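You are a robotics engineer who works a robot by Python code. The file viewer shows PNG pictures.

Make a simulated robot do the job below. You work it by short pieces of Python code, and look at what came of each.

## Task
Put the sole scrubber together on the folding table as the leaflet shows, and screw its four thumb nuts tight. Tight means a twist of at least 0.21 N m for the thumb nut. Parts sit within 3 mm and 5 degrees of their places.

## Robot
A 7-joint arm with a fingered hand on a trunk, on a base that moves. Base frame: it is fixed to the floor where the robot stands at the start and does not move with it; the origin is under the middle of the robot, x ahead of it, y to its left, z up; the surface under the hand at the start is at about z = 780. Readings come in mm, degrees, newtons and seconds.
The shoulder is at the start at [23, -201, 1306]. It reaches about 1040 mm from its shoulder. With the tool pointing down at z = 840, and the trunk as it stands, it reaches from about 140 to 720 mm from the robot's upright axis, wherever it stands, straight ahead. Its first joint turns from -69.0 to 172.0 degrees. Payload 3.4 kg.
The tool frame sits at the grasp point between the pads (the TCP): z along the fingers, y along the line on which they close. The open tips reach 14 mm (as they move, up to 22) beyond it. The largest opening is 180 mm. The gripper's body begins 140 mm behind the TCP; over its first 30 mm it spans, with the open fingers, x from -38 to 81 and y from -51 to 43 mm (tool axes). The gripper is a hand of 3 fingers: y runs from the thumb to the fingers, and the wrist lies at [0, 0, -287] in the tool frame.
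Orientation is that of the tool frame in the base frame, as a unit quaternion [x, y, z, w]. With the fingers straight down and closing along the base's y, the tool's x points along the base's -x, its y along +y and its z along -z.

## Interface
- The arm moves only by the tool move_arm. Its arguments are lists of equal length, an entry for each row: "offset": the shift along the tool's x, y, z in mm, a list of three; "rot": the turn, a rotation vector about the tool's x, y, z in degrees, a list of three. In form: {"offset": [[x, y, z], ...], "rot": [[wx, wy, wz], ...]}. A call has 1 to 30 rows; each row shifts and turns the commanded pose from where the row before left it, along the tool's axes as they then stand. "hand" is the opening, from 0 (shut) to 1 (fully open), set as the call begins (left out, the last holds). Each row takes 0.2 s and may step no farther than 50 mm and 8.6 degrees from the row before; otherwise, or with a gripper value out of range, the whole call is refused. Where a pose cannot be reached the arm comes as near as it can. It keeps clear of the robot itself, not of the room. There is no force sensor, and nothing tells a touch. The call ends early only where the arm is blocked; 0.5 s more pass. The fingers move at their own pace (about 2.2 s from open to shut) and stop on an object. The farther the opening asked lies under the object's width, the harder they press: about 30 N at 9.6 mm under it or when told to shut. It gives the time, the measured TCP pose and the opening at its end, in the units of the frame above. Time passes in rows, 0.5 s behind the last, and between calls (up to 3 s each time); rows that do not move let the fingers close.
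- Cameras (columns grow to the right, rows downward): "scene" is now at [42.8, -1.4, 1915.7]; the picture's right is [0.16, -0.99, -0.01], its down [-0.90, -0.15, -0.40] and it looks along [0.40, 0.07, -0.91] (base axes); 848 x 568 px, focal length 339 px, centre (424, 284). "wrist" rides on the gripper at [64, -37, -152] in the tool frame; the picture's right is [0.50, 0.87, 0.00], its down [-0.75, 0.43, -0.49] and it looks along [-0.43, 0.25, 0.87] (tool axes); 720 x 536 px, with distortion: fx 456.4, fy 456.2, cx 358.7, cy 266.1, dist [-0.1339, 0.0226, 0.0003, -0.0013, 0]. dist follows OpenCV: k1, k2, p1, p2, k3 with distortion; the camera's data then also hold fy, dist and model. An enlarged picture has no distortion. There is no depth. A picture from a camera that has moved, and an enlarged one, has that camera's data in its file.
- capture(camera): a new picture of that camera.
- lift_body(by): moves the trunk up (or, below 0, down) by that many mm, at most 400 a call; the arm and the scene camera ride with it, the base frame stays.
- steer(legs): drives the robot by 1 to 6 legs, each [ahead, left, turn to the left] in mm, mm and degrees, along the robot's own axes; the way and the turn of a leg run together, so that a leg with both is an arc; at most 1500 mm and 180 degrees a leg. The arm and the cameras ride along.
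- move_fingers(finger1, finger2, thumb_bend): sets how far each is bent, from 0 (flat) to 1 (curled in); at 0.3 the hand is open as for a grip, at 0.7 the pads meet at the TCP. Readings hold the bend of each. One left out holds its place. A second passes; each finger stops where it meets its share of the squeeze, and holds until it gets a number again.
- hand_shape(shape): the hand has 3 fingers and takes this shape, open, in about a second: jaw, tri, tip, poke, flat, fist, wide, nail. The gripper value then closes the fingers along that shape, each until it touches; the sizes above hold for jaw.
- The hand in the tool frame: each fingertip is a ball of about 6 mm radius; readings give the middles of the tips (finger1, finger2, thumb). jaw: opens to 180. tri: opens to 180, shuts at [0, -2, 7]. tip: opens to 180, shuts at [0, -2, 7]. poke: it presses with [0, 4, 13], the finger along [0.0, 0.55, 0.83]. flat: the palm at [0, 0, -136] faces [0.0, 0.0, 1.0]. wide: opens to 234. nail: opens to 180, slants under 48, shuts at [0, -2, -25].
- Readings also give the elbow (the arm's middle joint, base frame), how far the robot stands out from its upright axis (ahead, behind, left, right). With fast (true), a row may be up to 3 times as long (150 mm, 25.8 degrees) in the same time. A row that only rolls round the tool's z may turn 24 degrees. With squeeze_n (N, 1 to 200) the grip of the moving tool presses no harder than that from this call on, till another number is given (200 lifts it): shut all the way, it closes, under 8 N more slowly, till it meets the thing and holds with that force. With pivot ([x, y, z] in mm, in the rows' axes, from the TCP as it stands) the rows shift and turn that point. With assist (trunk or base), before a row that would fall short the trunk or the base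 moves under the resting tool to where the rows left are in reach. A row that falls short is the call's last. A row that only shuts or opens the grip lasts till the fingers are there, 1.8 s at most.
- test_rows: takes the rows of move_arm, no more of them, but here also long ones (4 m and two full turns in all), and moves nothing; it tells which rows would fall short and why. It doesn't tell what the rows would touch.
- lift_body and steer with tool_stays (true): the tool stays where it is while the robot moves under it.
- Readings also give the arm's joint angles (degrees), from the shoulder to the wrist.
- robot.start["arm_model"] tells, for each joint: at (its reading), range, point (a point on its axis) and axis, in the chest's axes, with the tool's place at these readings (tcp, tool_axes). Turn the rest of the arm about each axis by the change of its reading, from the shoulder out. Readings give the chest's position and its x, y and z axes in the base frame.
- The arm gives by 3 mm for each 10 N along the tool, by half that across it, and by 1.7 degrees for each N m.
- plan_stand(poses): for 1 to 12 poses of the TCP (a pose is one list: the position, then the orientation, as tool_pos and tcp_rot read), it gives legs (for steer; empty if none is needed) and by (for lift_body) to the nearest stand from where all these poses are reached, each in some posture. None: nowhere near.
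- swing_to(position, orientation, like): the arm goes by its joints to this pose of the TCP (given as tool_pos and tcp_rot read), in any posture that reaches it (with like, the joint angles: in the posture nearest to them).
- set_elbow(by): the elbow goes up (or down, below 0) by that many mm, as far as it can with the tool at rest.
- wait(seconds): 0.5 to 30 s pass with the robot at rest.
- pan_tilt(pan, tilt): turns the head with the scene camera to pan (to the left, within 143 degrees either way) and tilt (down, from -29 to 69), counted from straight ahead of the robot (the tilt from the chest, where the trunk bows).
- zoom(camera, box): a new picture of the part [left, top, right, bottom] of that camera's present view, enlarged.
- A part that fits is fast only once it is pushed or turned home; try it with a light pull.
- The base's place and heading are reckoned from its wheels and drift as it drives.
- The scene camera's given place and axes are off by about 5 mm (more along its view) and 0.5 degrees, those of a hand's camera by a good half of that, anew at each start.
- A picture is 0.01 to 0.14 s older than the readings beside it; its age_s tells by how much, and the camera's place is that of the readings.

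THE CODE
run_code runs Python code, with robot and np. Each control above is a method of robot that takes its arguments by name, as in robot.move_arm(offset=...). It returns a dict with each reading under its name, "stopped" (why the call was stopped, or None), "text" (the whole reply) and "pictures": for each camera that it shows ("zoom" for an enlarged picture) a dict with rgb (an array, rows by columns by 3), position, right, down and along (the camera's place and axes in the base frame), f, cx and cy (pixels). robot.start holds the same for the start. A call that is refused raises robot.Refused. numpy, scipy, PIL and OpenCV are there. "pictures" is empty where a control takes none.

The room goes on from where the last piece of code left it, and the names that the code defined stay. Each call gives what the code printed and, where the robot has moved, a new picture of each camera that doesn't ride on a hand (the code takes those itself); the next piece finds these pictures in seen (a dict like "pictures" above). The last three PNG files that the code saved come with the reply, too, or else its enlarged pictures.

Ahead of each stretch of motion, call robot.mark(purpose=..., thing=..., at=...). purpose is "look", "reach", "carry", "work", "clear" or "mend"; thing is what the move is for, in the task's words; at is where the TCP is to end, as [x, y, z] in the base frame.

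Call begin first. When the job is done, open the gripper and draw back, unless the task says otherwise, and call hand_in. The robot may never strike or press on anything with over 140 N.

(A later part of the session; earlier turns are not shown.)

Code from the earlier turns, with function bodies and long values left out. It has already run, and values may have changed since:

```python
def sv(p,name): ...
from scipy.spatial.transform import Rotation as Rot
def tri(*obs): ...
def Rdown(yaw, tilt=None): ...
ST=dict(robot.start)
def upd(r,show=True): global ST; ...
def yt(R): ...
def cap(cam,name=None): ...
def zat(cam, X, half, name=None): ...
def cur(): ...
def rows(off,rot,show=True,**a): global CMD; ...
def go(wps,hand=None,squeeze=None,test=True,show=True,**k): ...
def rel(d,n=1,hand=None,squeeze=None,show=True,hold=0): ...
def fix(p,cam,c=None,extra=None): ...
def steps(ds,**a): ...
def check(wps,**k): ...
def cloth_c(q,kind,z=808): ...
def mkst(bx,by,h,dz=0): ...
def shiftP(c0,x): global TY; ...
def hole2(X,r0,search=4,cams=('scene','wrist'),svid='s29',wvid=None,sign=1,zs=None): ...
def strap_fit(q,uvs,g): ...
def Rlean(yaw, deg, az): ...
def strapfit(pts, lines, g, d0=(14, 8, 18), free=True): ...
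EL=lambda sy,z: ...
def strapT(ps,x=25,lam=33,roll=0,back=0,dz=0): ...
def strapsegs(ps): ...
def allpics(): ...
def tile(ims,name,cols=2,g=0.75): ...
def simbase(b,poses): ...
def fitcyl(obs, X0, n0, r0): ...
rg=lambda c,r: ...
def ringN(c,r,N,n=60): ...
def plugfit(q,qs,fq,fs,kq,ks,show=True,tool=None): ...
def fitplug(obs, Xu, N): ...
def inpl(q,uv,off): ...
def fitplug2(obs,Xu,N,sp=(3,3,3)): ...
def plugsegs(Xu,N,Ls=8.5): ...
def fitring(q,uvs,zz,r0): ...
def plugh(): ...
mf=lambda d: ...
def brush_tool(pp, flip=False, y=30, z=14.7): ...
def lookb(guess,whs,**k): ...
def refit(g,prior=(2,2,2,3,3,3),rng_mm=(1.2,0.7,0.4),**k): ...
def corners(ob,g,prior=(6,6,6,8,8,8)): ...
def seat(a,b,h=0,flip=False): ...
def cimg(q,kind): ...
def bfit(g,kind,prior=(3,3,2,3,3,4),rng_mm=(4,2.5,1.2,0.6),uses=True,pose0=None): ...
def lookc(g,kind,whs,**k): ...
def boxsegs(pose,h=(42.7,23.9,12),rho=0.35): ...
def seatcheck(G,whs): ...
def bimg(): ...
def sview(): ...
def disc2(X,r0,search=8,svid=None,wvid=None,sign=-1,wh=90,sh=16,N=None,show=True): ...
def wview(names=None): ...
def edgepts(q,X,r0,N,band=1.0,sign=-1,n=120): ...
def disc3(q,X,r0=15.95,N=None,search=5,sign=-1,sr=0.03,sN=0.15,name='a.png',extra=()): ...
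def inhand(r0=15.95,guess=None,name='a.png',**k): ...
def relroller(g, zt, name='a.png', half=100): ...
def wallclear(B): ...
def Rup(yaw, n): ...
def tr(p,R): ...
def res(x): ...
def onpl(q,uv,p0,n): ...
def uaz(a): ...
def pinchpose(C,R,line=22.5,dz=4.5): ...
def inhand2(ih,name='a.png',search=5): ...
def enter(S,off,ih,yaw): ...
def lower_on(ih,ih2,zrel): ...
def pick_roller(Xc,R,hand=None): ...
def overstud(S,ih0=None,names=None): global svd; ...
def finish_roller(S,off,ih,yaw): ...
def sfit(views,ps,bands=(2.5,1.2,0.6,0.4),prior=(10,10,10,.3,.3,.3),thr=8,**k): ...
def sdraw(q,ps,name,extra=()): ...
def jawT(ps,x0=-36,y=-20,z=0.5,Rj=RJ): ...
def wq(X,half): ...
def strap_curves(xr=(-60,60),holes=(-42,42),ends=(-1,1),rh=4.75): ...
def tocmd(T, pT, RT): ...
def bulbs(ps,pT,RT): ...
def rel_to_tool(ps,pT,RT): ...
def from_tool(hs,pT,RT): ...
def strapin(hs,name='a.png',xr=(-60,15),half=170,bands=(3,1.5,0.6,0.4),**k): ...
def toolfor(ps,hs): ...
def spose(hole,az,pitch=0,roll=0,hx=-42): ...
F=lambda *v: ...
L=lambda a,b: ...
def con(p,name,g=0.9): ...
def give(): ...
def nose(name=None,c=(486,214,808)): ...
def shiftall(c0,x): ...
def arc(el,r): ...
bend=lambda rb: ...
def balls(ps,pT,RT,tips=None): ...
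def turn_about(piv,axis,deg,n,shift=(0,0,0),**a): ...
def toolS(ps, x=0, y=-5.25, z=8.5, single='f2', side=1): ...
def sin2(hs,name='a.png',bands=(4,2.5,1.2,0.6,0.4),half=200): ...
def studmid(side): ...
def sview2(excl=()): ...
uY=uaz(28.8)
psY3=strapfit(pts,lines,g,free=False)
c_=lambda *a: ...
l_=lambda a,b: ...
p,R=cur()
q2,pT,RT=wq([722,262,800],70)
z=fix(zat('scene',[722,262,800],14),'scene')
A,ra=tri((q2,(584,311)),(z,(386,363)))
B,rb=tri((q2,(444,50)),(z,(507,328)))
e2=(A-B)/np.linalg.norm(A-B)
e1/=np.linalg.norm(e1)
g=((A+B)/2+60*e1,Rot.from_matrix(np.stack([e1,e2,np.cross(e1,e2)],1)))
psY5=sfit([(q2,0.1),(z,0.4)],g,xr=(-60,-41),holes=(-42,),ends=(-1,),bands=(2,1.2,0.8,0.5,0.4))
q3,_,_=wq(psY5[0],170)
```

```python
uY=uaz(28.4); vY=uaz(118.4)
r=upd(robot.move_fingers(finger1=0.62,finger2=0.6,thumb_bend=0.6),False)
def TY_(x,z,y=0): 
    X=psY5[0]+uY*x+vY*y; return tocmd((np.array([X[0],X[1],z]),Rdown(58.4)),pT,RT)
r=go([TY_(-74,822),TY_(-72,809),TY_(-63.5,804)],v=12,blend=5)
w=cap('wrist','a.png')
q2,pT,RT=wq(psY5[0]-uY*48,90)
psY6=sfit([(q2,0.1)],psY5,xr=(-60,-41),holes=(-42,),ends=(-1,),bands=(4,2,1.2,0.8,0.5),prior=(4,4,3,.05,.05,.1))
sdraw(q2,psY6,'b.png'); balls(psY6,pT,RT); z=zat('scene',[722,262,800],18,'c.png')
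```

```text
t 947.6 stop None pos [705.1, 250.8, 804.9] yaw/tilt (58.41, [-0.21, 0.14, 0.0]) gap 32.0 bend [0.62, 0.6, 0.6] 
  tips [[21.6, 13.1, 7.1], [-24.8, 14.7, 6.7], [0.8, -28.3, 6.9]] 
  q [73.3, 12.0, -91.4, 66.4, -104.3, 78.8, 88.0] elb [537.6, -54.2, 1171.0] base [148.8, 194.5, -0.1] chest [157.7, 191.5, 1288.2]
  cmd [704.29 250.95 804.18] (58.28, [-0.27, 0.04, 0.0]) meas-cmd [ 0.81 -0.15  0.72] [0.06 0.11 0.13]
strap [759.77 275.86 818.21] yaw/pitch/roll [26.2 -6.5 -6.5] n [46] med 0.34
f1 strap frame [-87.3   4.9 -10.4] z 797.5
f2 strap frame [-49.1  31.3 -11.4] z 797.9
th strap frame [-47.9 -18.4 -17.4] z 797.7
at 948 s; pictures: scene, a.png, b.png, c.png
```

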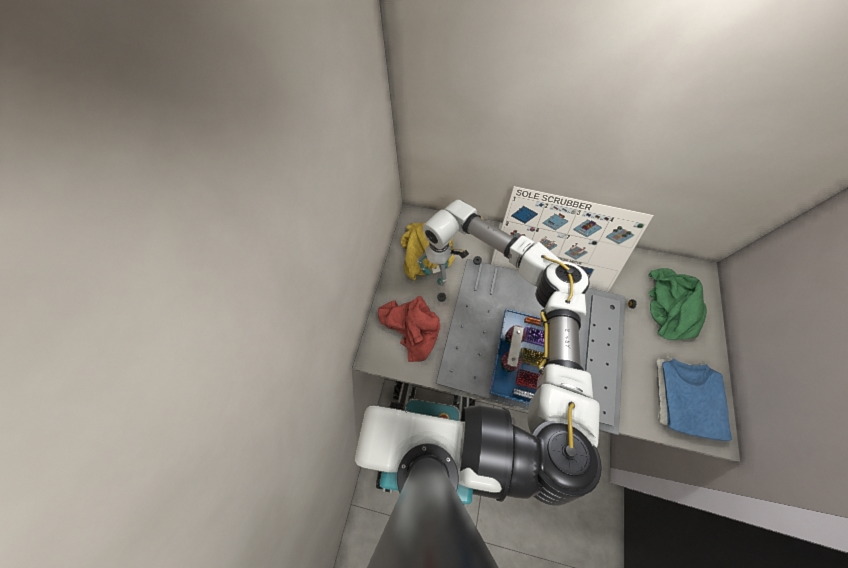

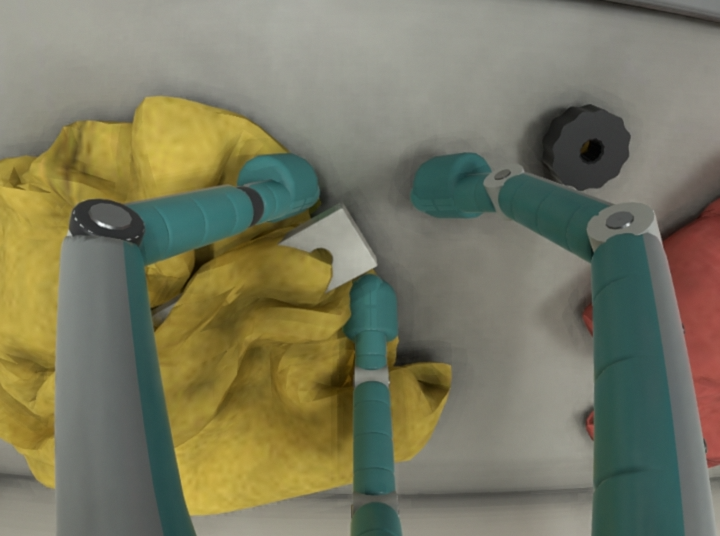

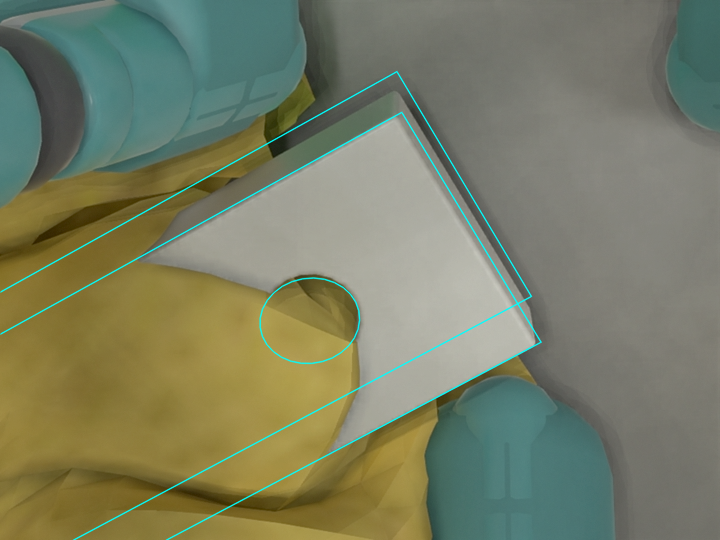

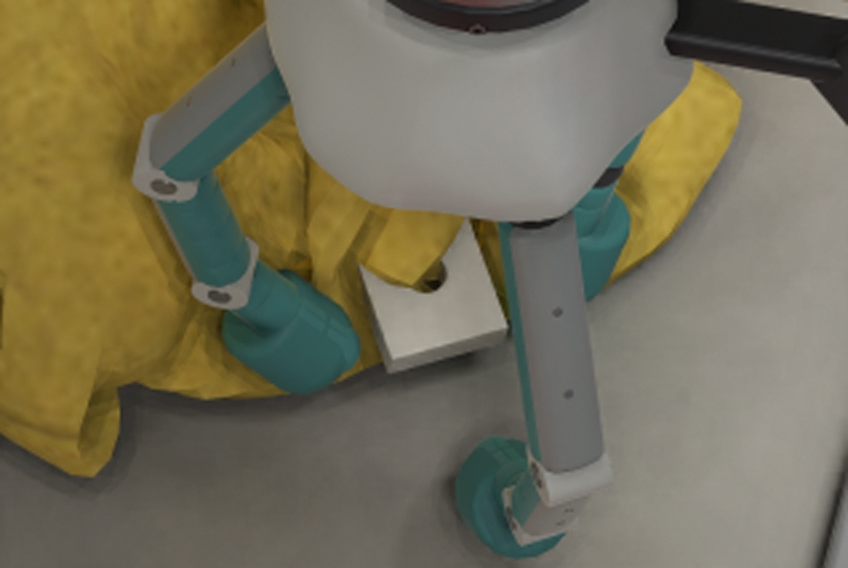

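```python
r=rel([0,0,-1.5],1,squeeze=16,show=False)
r=upd(robot.move_fingers(finger2=0.68,thumb_bend=0.68))
w=cap('wrist','a.png')
q2,pT,RT=wq(psY5[0]-uY*48,90); z=fix(zat('scene',[722,262,800],14),'scene')
psY6=sfit([(q2,0.1),(z,0.4)],psY5,xr=(-60,-41),holes=(-42,),ends=(-1,),bands=(4,2,1.2,0.8,0.5),prior=(4,4,1,.05,.05,.1))
sdraw(q2,psY6,'b.png'); balls(psY6,pT,RT); sdraw(z,psY6,'c.png')
```

```text
t 949.5 stop None pos [704.6, 252.4, 802.2] yaw/tilt (58.25, [0.0, 0.0, 0.0]) gap 19.1 bend [0.62, 0.61, 0.67] 
  tips [[21.6, 13.1, 7.1], [-18.7, 17.1, 11.8], [0.2, -14.2, 8.0]] 
  q [73.2, 12.0, -91.4, 66.4, -104.4, 78.6, 88.1] elb [537.6, -54.2, 1171.0] base [148.8, 194.5, -0.1] chest [157.7, 191.4, 1288.2]
strap [759.22 292.93 800.5 ] yaw/pitch/roll [36.5 -6.  -0.8] n [7, 1] med 0.48
f1 strap frame [-94.    4.5   5.2] z 795.9
f2 strap frame [-58.8  23.4  -2.9] z 791.1
th strap frame [-64.2 -12.8   1. ] z 795.0
at 950 s; pictures: scene, a.png, b.png, c.png
```

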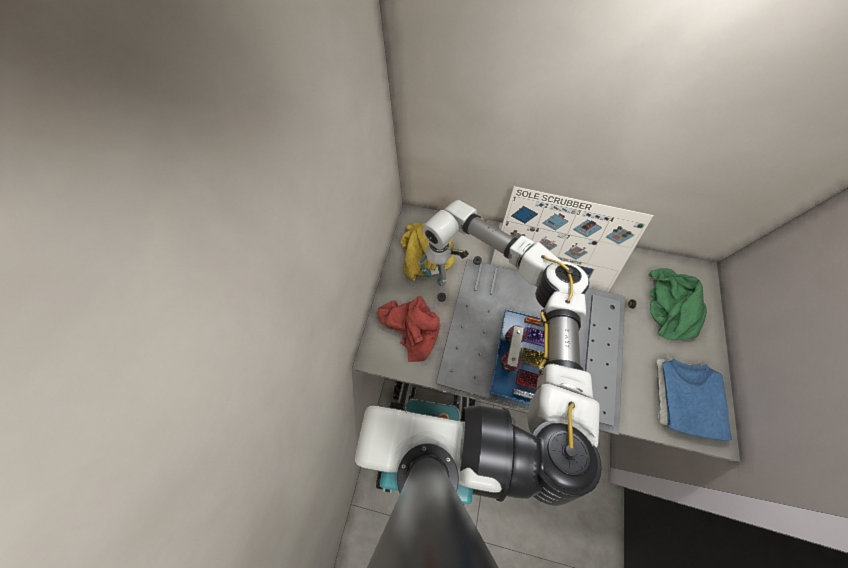

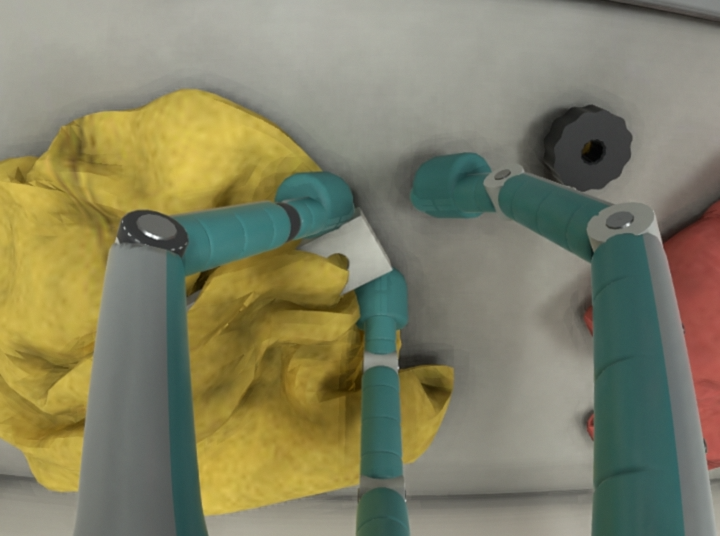

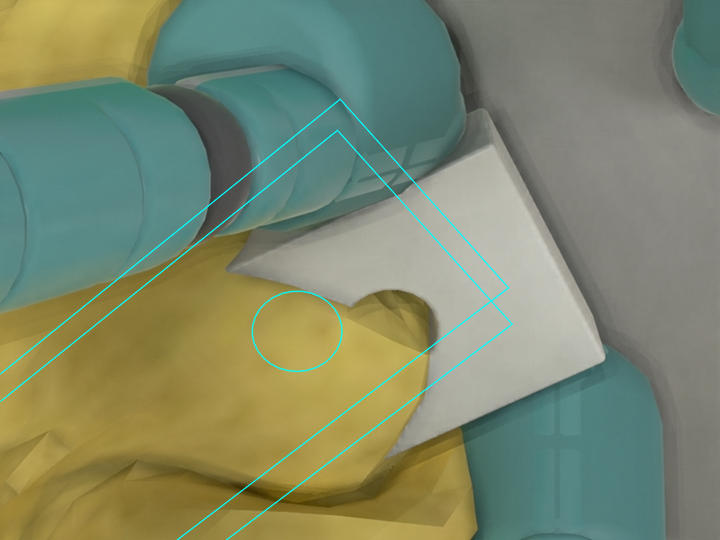

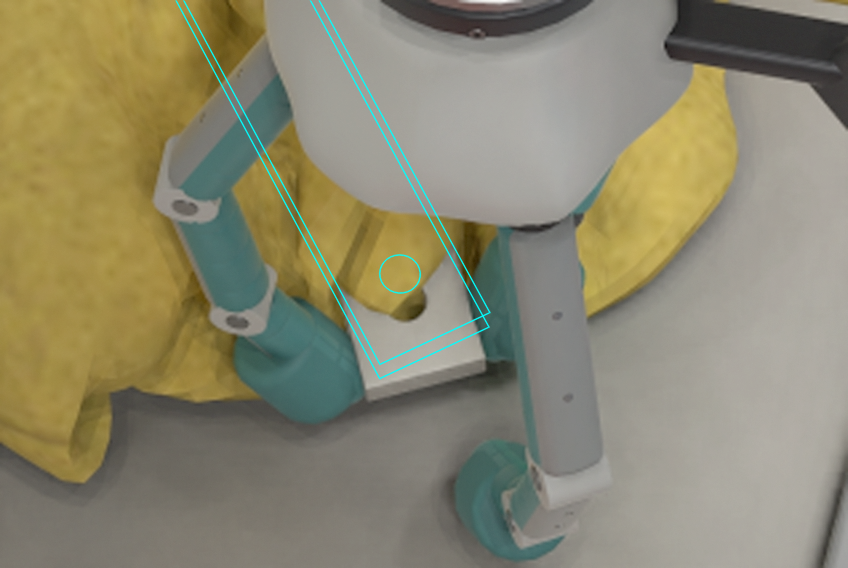

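```python
A,ra=tri((q2,(606,354)),(z,(366,389))); B,rb=tri((q2,(492,142)),(z,(485,358))); print(A,ra,B,rb,np.linalg.norm(A-B))
e2=(A-B)/np.linalg.norm(A-B); e1=np.cross(e2,[0,0,1]); e1/=np.linalg.norm(e1)
g=((A+B)/2+60*e1,Rot.from_matrix(np.stack([e1,e2,np.cross(e1,e2)],1)))
psY6=sfit([(q2,0.1),(z,0.3)],g,xr=(-60,-41),holes=(-42,),ends=(-1,),bands=(1.5,0.8,0.5),prior=(4,4,4,.1,.1,.1))
sdraw(q2,psY6,'b.png'); balls(psY6,pT,RT); sdraw(z,psY6,'c.png'); print(psY6[0]+psY6[1].apply([-42,0,0]))
```

```text
[694.29 270.55 799.09] [0.37, 0.37] [705.16 245.43 801.72] [0.17, 0.17] 27.498488635698635
strap [753.88 282.7  803.13] yaw/pitch/roll [24.7 -1.7 -6.9] n [41, 22] med 0.56
f1 strap frame [-84.   -7.1  -5.6] z 795.9
f2 strap frame [-52.9  19.1  -8.2] z 791.1
th strap frame [-51.1 -17.6  -8.8] z 795.0
[715.72 265.18 801.88]
at 950 s; pictures: b.png, c.png
```

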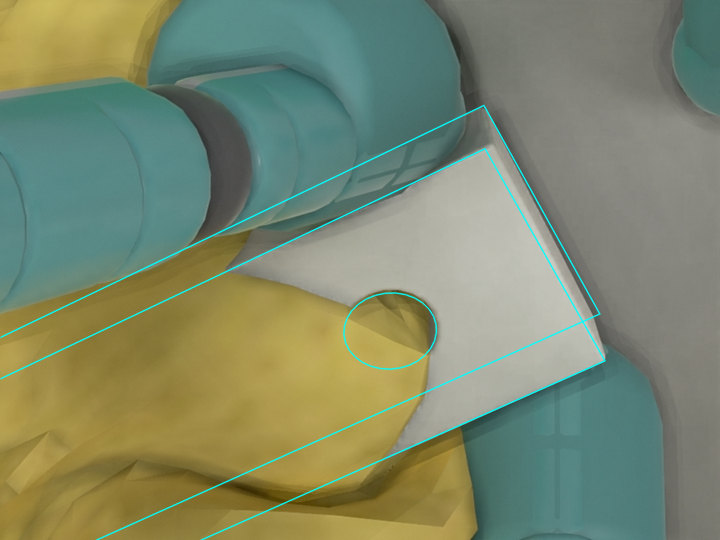

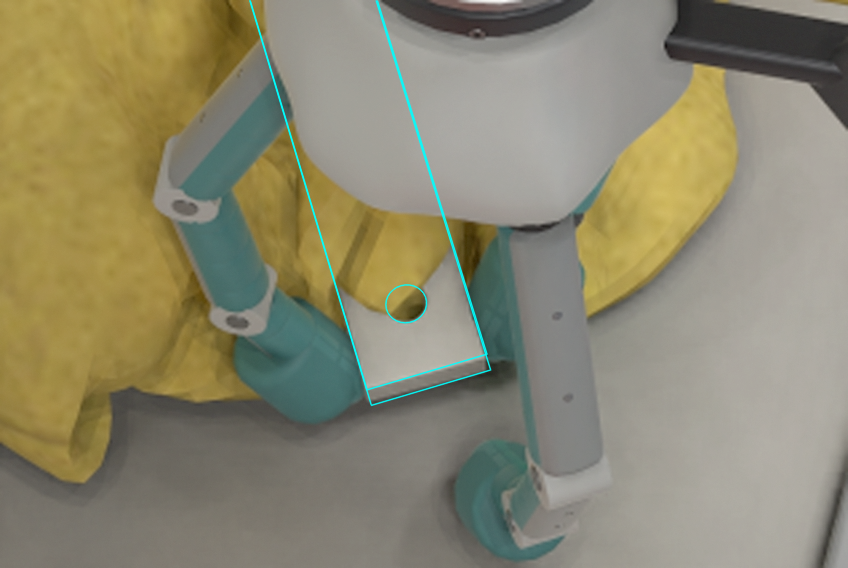

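```python
uY=uaz(25)
robot.mark(purpose='carry',thing='white strap',at=(CMD[0]-uY*32+[0,0,16]).tolist())
r=steps([-uY*2+[0,0,3],-uY*5+[0,0,5],-uY*8+[0,0,5],-uY*10+[0,0,3],-uY*7])
w=cap('wrist','a.png')
q2,pT,RT=wq(psY6[0]-uY*70+[0,0,15],110); sv(q2,'b.png')
zs=fix(zat('scene',[760,280,800],45,'c.png'),'scene'); print(cloth_c(zs,'yellow',808))
```

```text
t 951.6 stop None pos [675.2, 238.4, 818.4] yaw/tilt (58.25, [-0.04, -0.16, -0.0]) gap 17.8 bend [0.62, 0.61, 0.67] 
  tips [[21.6, 13.1, 7.1], [-20.0, 17.5, 11.3], [0.0, -11.8, 7.8]] 
  q [74.1, 16.2, -91.6, 75.8, -104.6, 80.1, 93.1] elb [535.9, -84.8, 1176.7] base [148.8, 194.5, -0.1] chest [157.7, 191.3, 1288.2]
  cmd [675.28 237.43 818.68] (58.28, [-0.27, 0.04, 0.0]) meas-cmd [-0.08  0.97 -0.28] [ 0.22 -0.19 -0.03]
(array([765.41, 341.63, 808.  ]), array([641.4 , 282.29, 808.  ]), array([881.28, 400.04, 808.  ]))
at 952 s; pictures: scene, a.png, b.png, c.png
```

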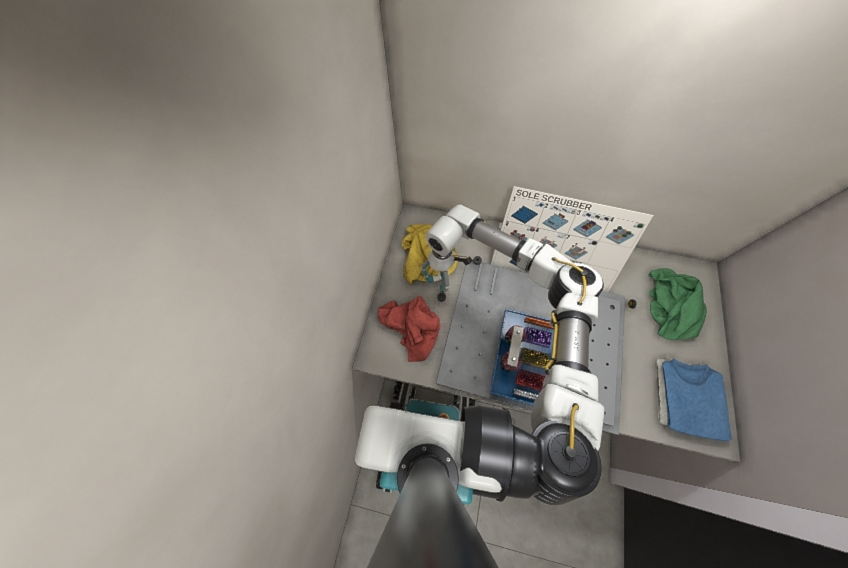

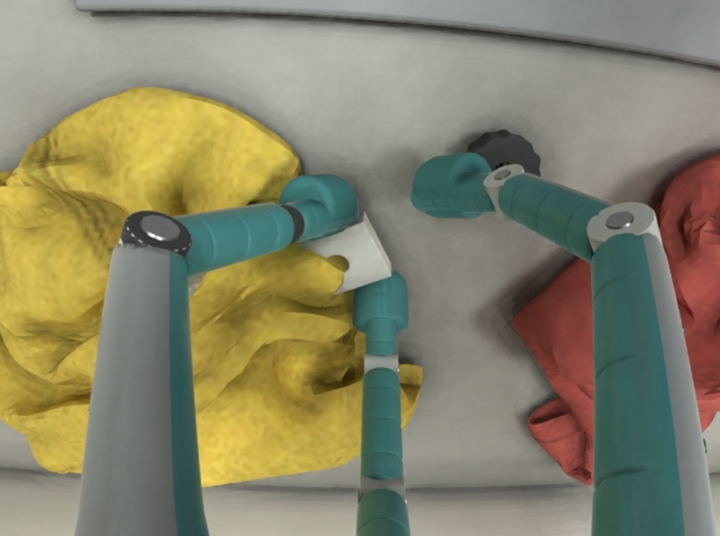

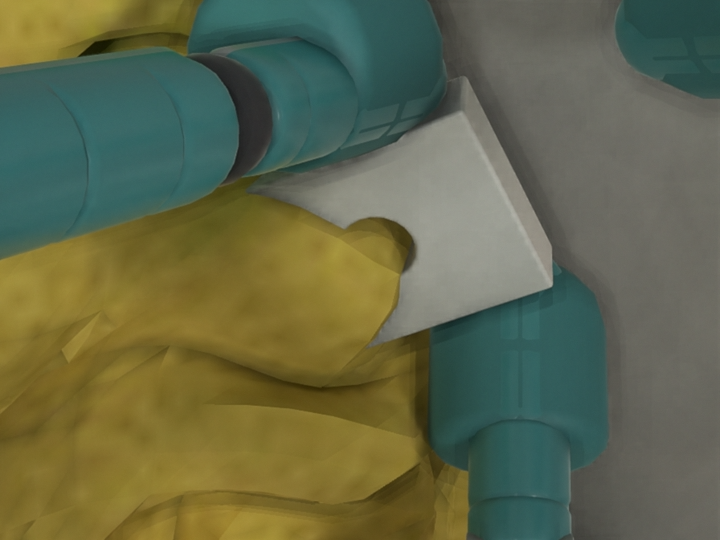

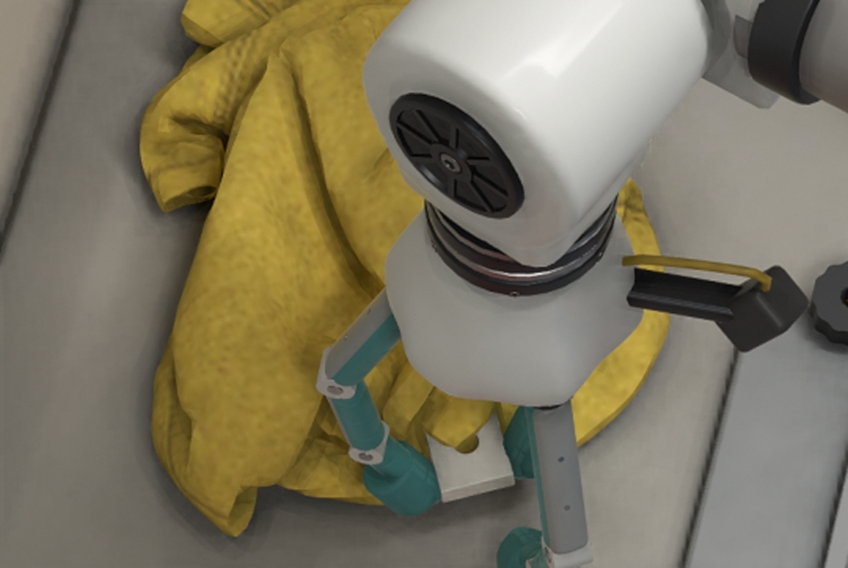

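```python
robot.mark(purpose='mend',thing='yellow shirt caught on white strap',at=(CMD[0]+uY*44+[0,0,-15]).tolist())
r=steps([uY*6,uY*12+[0,0,-2],uY*12+[0,0,-4],uY*9+[0,0,-5],uY*5+[0,0,-4]],show=False)
r=upd(robot.move_fingers(finger1=0.58,finger2=0.57,thumb_bend=0.57))
w=cap('wrist','a.png')
q2,pT,RT=wq(psY6[0]-uY*36,90); sv(q2,'b.png')
z=fix(zat('scene',[730,266,800],14,'c.png'),'scene')
```

```text
t 954.3 stop None pos [715.5, 257.0, 802.9] yaw/tilt (58.41, [-0.16, 0.04, 0.0]) gap 48.6 bend [0.57, 0.56, 0.56] 
  tips [[30.7, 17.7, 7.8], [-31.8, 19.7, 8.4], [-0.2, -38.6, 7.6]] 
  q [73.3, 10.5, -91.0, 63.3, -104.1, 78.7, 86.3] elb [536.4, -44.4, 1172.9] base [148.8, 194.5, -0.1] chest [157.7, 191.5, 1288.2]
at 954 s; pictures: scene, a.png, b.png, c.png
```

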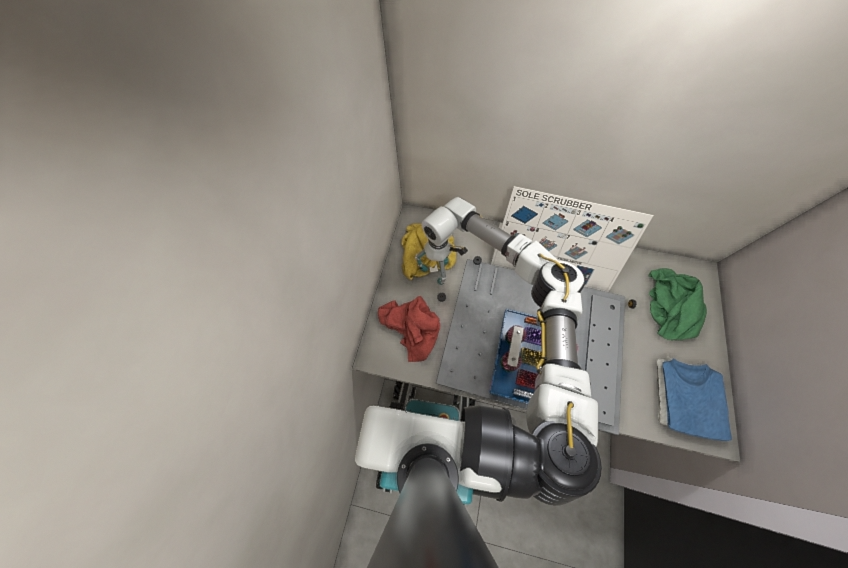

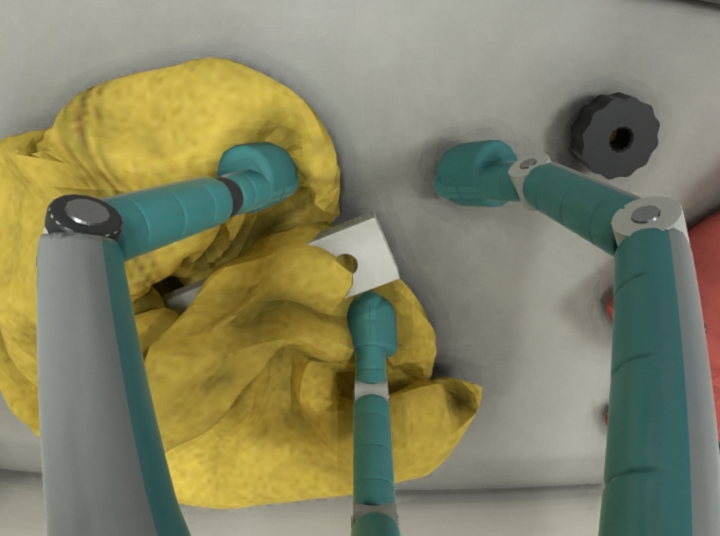

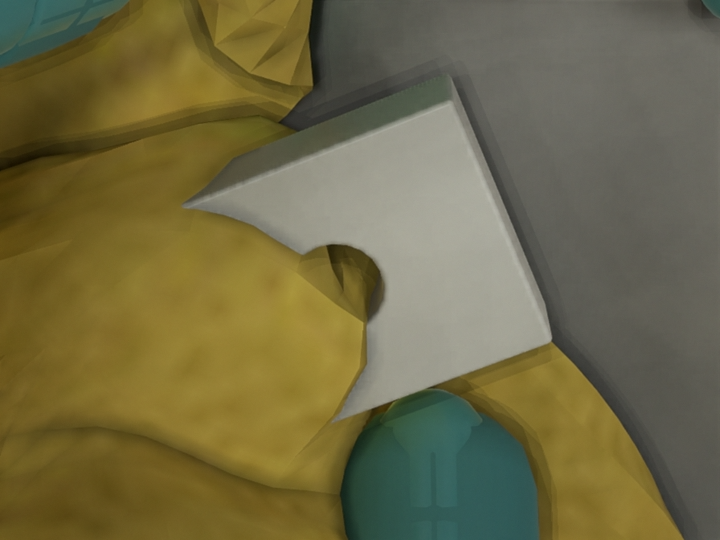

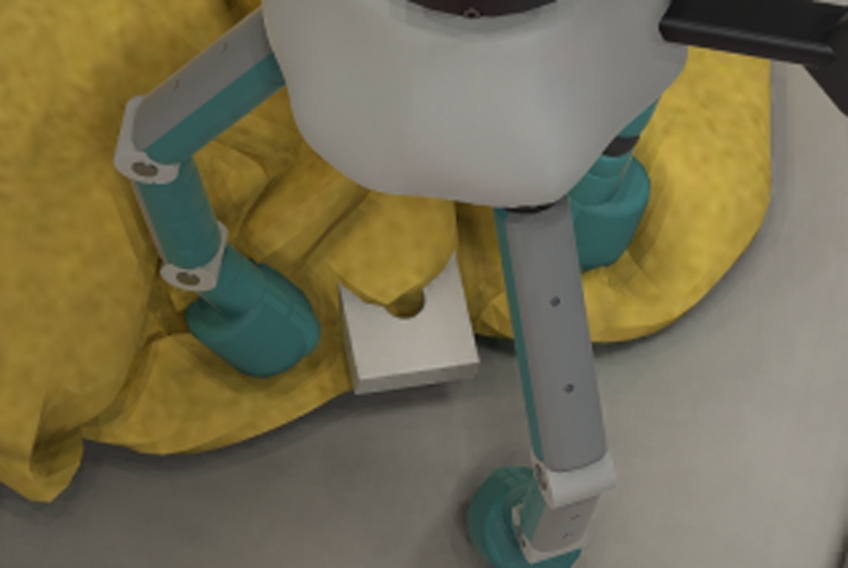

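```python
A,ra=tri((q2,(552,341)),(z,(356,379))); B,rb=tri((q2,(452,99)),(z,(479,362))); print(A,ra,B,rb,np.linalg.norm(A-B))
e2=(A-B)/np.linalg.norm(A-B); e1=np.cross(e2,[0,0,1]); e1/=np.linalg.norm(e1)
g=((A+B)/2+60*e1,Rot.from_matrix(np.stack([e1,e2,np.cross(e1,e2)],1)))
psY7=sfit([(q2,0.1),(z,0.3)],g,xr=(-60,-41),holes=(-42,),ends=(-1,),bands=(1.5,0.8,0.5),prior=(4,4,4,.1,.1,.1))
q3,_,_=wq(psY7[0],170); sdraw(q3,psY7,'b.png'); balls(psY7,pT,RT)
E=psY7[0]+psY7[1].apply([-51,0,0]); azY=psY7[1].as_euler('ZYX',degrees=True)[0]; uY=uaz(azY); axY=np.cross(uY,[0,0,1]); print(E,azY)
Rp=Rot.from_rotvec(axY*np.radians(22))*Rdown(azY+30); tip=np.array([30.7,17.7,7.5])
def Tball(X): return tocmd((np.array(X)-Rp.apply(tip),Rp),pT,RT)
p,R=cur()
wps=[(p+[-2,-1,22],R),Tball(E+[0,0,22]-uY*6),Tball(E+[0,0,13])]
for w_ in wps: print(w_[0],yt(w_[1]))
check(wps,v=18,w=5)
```

```text
[702.53 276.77 802.86] [0.37, 0.37] [711.99 250.41 801.53] [0.15, 0.15] 28.029610327330722
strap [762.71 285.15 801.93] yaw/pitch/roll [21.8  1.   2.3] n [42, 26] med 0.43
f1 strap frame [-90.9 -12.4  -6.9] z 796.2
f2 strap frame [-41.9  26.4  -8.3] z 795.5
th strap frame [-32.5 -39.1  -4.6] z 796.3
[715.36 266.23 802.84] 21.784206903863275
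[713.16 255.02 825.68] (58.28, [-0.27, 0.04, 0.0])
[738.98 274.17 844.83] (51.69, [7.95, -20.4, 0.0])
[744.55 276.4  835.83] (51.69, [7.95, -20.4, 0.0])
rows 8 q end [  75.   18.  -92.   83. -122.   67.  110.] err 0.1 clear {'right': (570, 'elbow'), 'left': (135, 'wrist'), 'far': (159, 'wrist'), 'table': (149, 'hand')} | every row is in reach
at 954 s; pictures: scene, b.png
```

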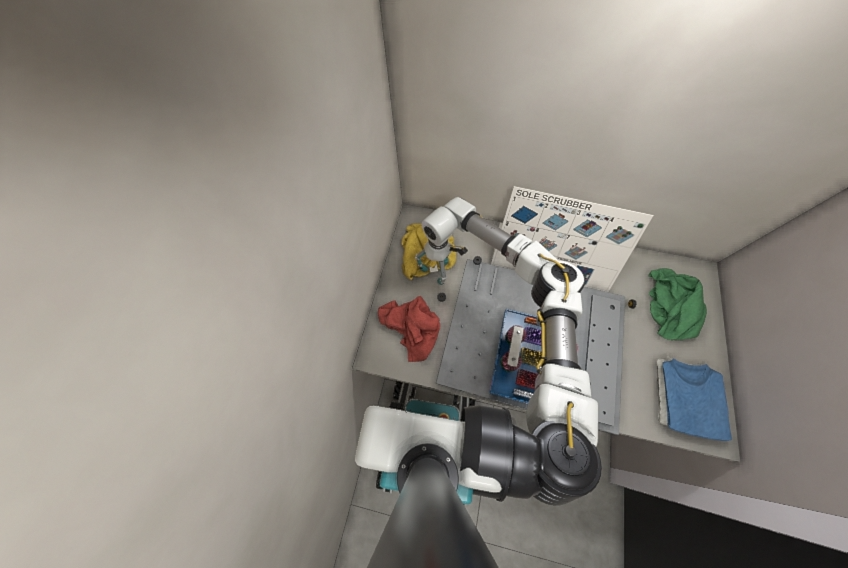

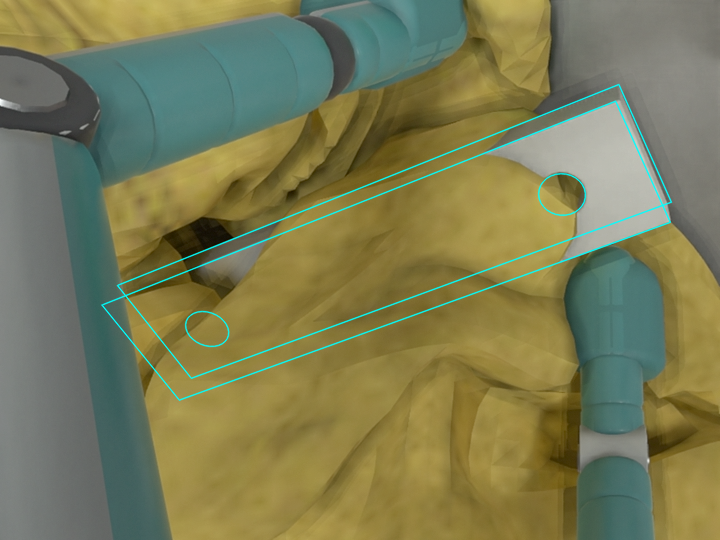

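```python
E=psY7[0]+psY7[1].apply([-46,0,0])
wps=[(p+[-2,-1,24],R),Tball(E+[0,0,24]-uY*5),Tball(E+[0,0,12])]
robot.mark(purpose='mend',thing='white strap',at=Tball(E+[0,0,-4])[0].tolist())
r=go(wps,v=18,w=5,blend=8)
r=steps([[0,0,-3],[0,0,-4],[0,0,-4],[0,0,-3]])
w=cap('wrist','a.png')
q2,pT,RT=wq(E+uY*10,110); con(q2,'b.png',0.8)
z=fix(zat('scene',[725,270,795],18),'scene'); con(z,'c.png',0.8)
print(pT+RT.apply(ST['fingertips'][0]))
```

```text
t 956.5 stop None pos [748.0, 278.7, 834.7] yaw/tilt (51.56, [8.34, -20.18, 0.0]) gap 48.7 bend [0.57, 0.56, 0.56] 
  tips [[30.7, 17.7, 7.8], [-32.4, 19.1, 7.1], [-0.2, -38.6, 7.6]] 
  q [74.5, 17.5, -91.2, 82.2, -121.5, 66.8, 109.2] elb [535.2, -89.2, 1180.0] base [148.7, 194.5, -0.1] chest [156.5, 192.1, 1288.2]
  cmd [749.19 278.26 834.74] (51.69, [7.95, -20.4, 0.0]) meas-cmd [-1.19  0.44 -0.04] [ 0.42  0.24 -0.03]
t 957.9 stop None pos [748.6, 278.7, 820.3] yaw/tilt (51.56, [8.18, -20.12, 0.0]) gap 49.6 bend [0.57, 0.56, 0.56] 
  tips [[30.7, 17.7, 7.8], [-32.4, 19.1, 7.1], [-0.2, -38.6, 7.6]] 
  q [73.3, 17.2, -91.6, 81.0, -122.4, 65.6, 108.9] elb [535.1, -88.1, 1172.4] base [148.8, 194.5, -0.1] chest [156.4, 192.1, 1288.2]
  cmd [749.19 278.26 820.74] (51.69, [7.95, -20.4, 0.0]) meas-cmd [-0.59  0.44 -0.44] [ 0.27  0.29 -0.05]
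[719.56 268.53 799.71]
at 958 s; pictures: scene, a.png, b.png, c.png
```

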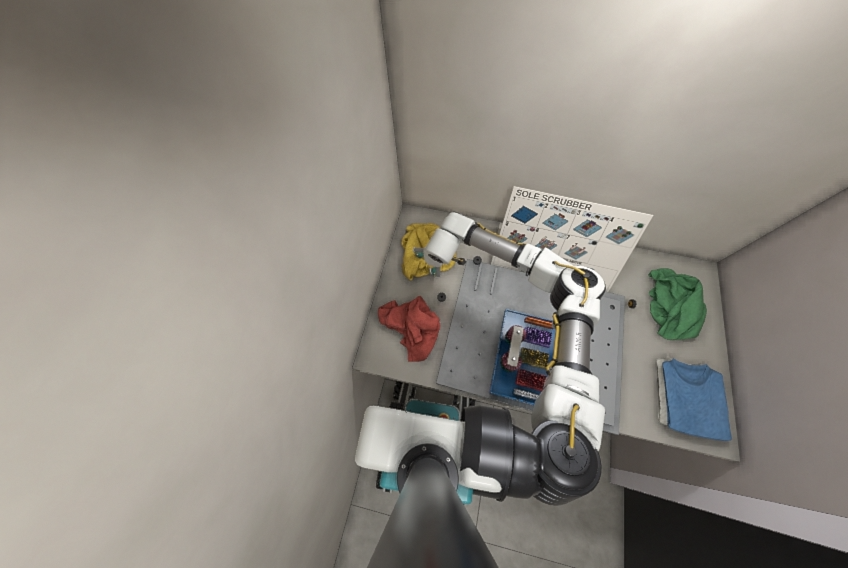

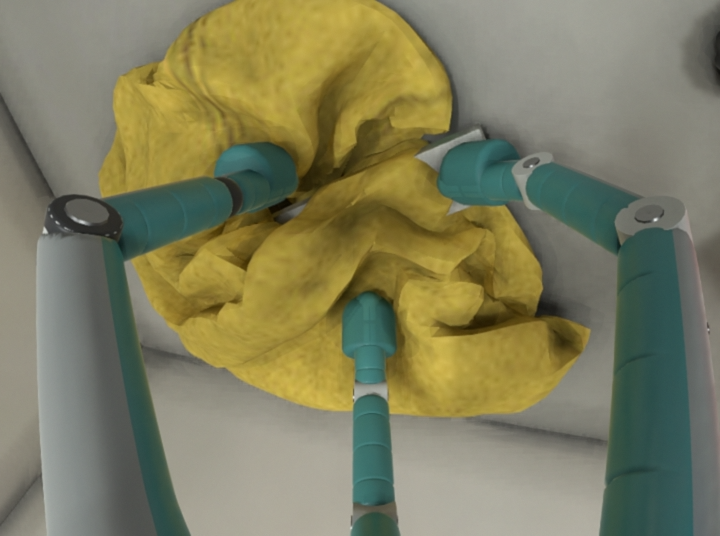

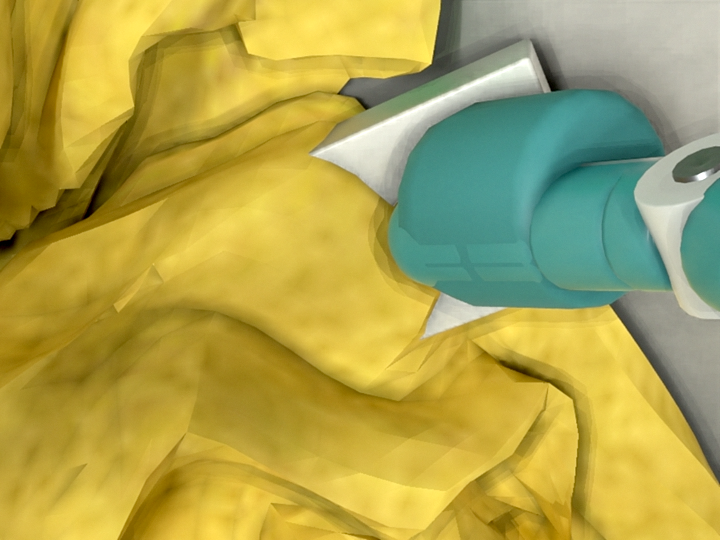

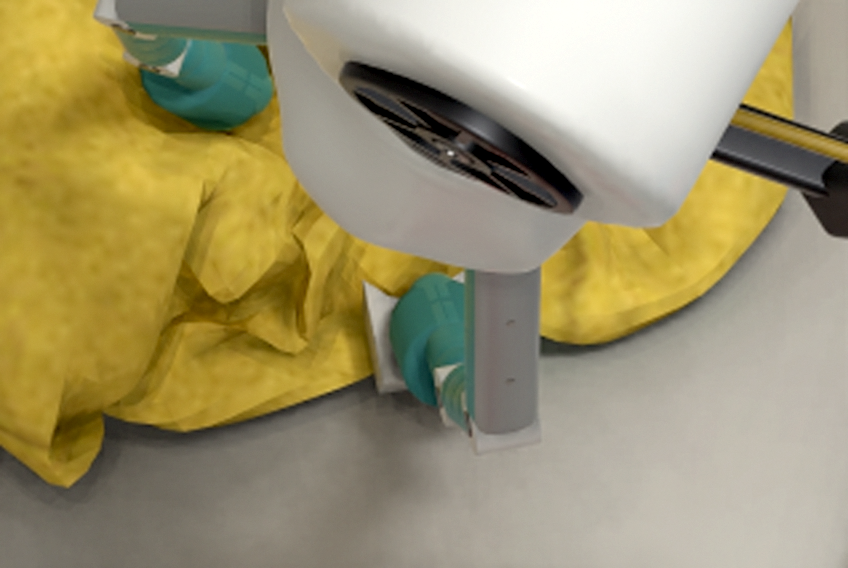

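```python
r=steps([[0,0,-3],[0,0,-2.5]])
q2,pT,RT=wq(E+uY*10,110); con(q2,'a.png',0.8)
r=steps([-uY*3,-uY*5,-uY*5,-uY*3])
q2,pT,RT=wq(E-uY*6,110); con(q2,'b.png',0.8)
w=cap('wrist','c.png')
print(pT+RT.apply(ST['fingertips'][0]))
```

```text
t 959.2 stop None pos [748.0, 279.5, 815.4] yaw/tilt (51.56, [8.29, -20.07, 0.0]) gap 47.6 bend [0.58, 0.56, 0.56] 
  tips [[29.7, 17.3, 7.1], [-32.4, 19.1, 7.1], [-0.2, -38.6, 7.6]] 
  q [72.9, 17.0, -91.6, 80.5, -122.5, 65.3, 108.7] elb [535.0, -88.6, 1170.8] base [148.8, 194.5, -0.1] chest [156.0, 190.8, 1287.6]
  cmd [749.19 278.26 815.24] (51.69, [7.95, -20.4, 0.0]) meas-cmd [-1.19  1.24  0.16] [ 0.37  0.34 -0.03]
t 961.7 stop None pos [733.7, 273.2, 815.7] yaw/tilt (51.56, [8.18, -20.12, 0.0]) gap 50.9 bend [0.57, 0.56, 0.56] 
  tips [[31.4, 19.5, 5.7], [-32.4, 19.1, 7.1], [-0.2, -38.6, 7.6]] 
  q [72.7, 18.5, -92.0, 84.0, -123.5, 66.0, 110.7] elb [531.5, -97.6, 1171.6] base [148.8, 194.5, -0.1] chest [156.1, 190.7, 1287.6]
  cmd [734.33 272.32 815.24] (51.69, [7.95, -20.4, 0.0]) meas-cmd [-0.63  0.88  0.46] [ 0.27  0.29 -0.05]
[702.99 261.85 797.04]
at 963 s; pictures: scene, a.png, b.png, c.png
```

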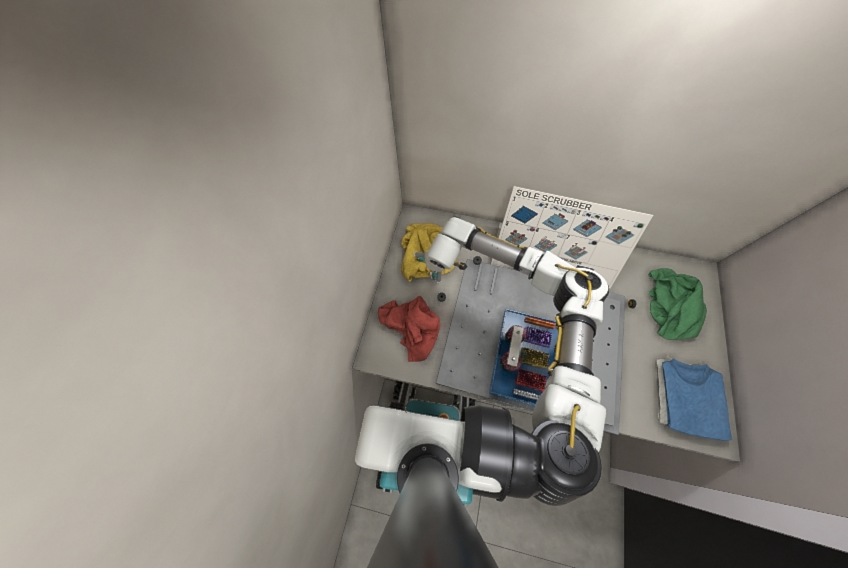

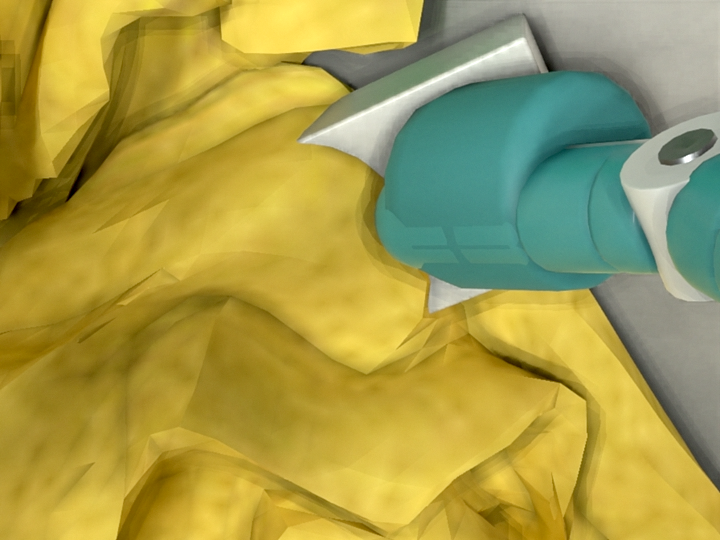

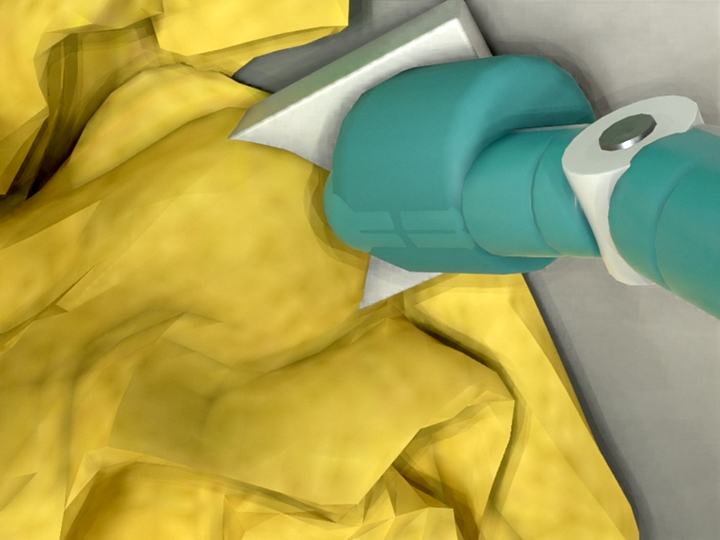

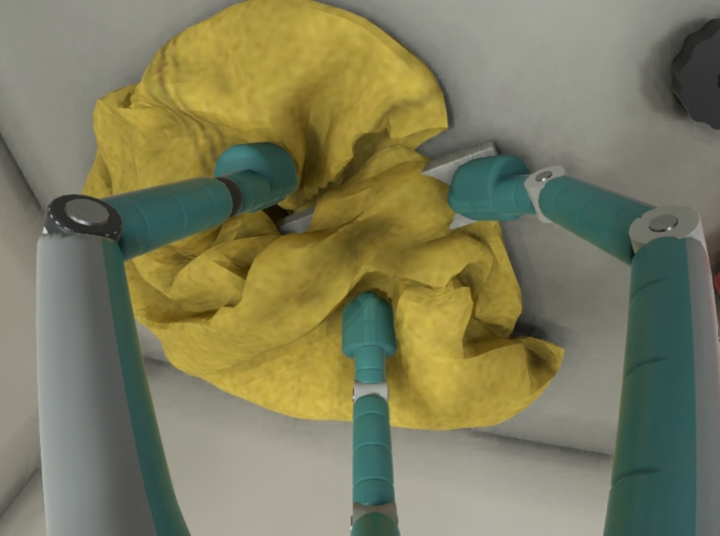

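```python
p,R=cur()
robot.mark(purpose='mend',thing='yellow shirt caught on white strap',at=[727,272,818])
wps=[(p+[0,0,22],R),(np.array([727,272,852.]),Rdown(112))]
check(wps,v=25)
r=go(wps,v=25,blend=12)
r=upd(robot.move_fingers(finger1=0.57,finger2=0.57,thumb_bend=0.46))
w=cap('wrist','c.png')
q2,pT,RT=wq([712,264,800],80); sv(q2,'a.png')
z=fix(zat('scene',[715,265,800],14,'b.png'),'scene')
```

```text
rows 12 q end [ 79.   9. -94.  62. -97.  79.  33.] err 0.1 clear {'right': (565, 'elbow'), 'left': (120, 'wrist'), 'far': (149, 'wrist'), 'table': (151, 'hand')} | every row is in reach
t 966.5 stop None pos [726.5, 272.1, 851.3] yaw/tilt (111.86, [0.25, -0.03, 0.0]) gap 48.7 bend [0.57, 0.56, 0.56] 
  tips [[30.7, 17.3, 7.4], [-32.4, 19.1, 7.1], [-0.2, -38.6, 7.6]] 
  q [79.3, 8.7, -93.9, 62.0, -97.6, 79.5, 32.9] elb [549.6, -33.4, 1210.0] base [148.8, 194.5, -0.1] chest [157.4, 191.3, 1288.2]
  cmd [727. 272. 852.] (112.0, [0.0, 0.0, 0.0]) meas-cmd [-0.5  0.1 -0.7] [ 0.25 -0.03 -0.14]
t 967.5 stop None pos [726.5, 272.1, 851.2] yaw/tilt (111.86, [0.35, -0.1, 0.0]) gap 70.1 bend [0.56, 0.56, 0.46] 
  tips [[33.2, 18.8, 7.0], [-32.4, 19.1, 7.1], [-0.1, -59.8, 7.4]] 
  q [79.3, 8.7, -93.9, 62.1, -97.7, 79.5, 33.0] elb [549.6, -33.4, 1210.0] base [148.8, 194.5, -0.1] chest [157.4, 191.2, 1288.2]
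at 968 s; pictures: scene, c.png, a.png, b.png
```

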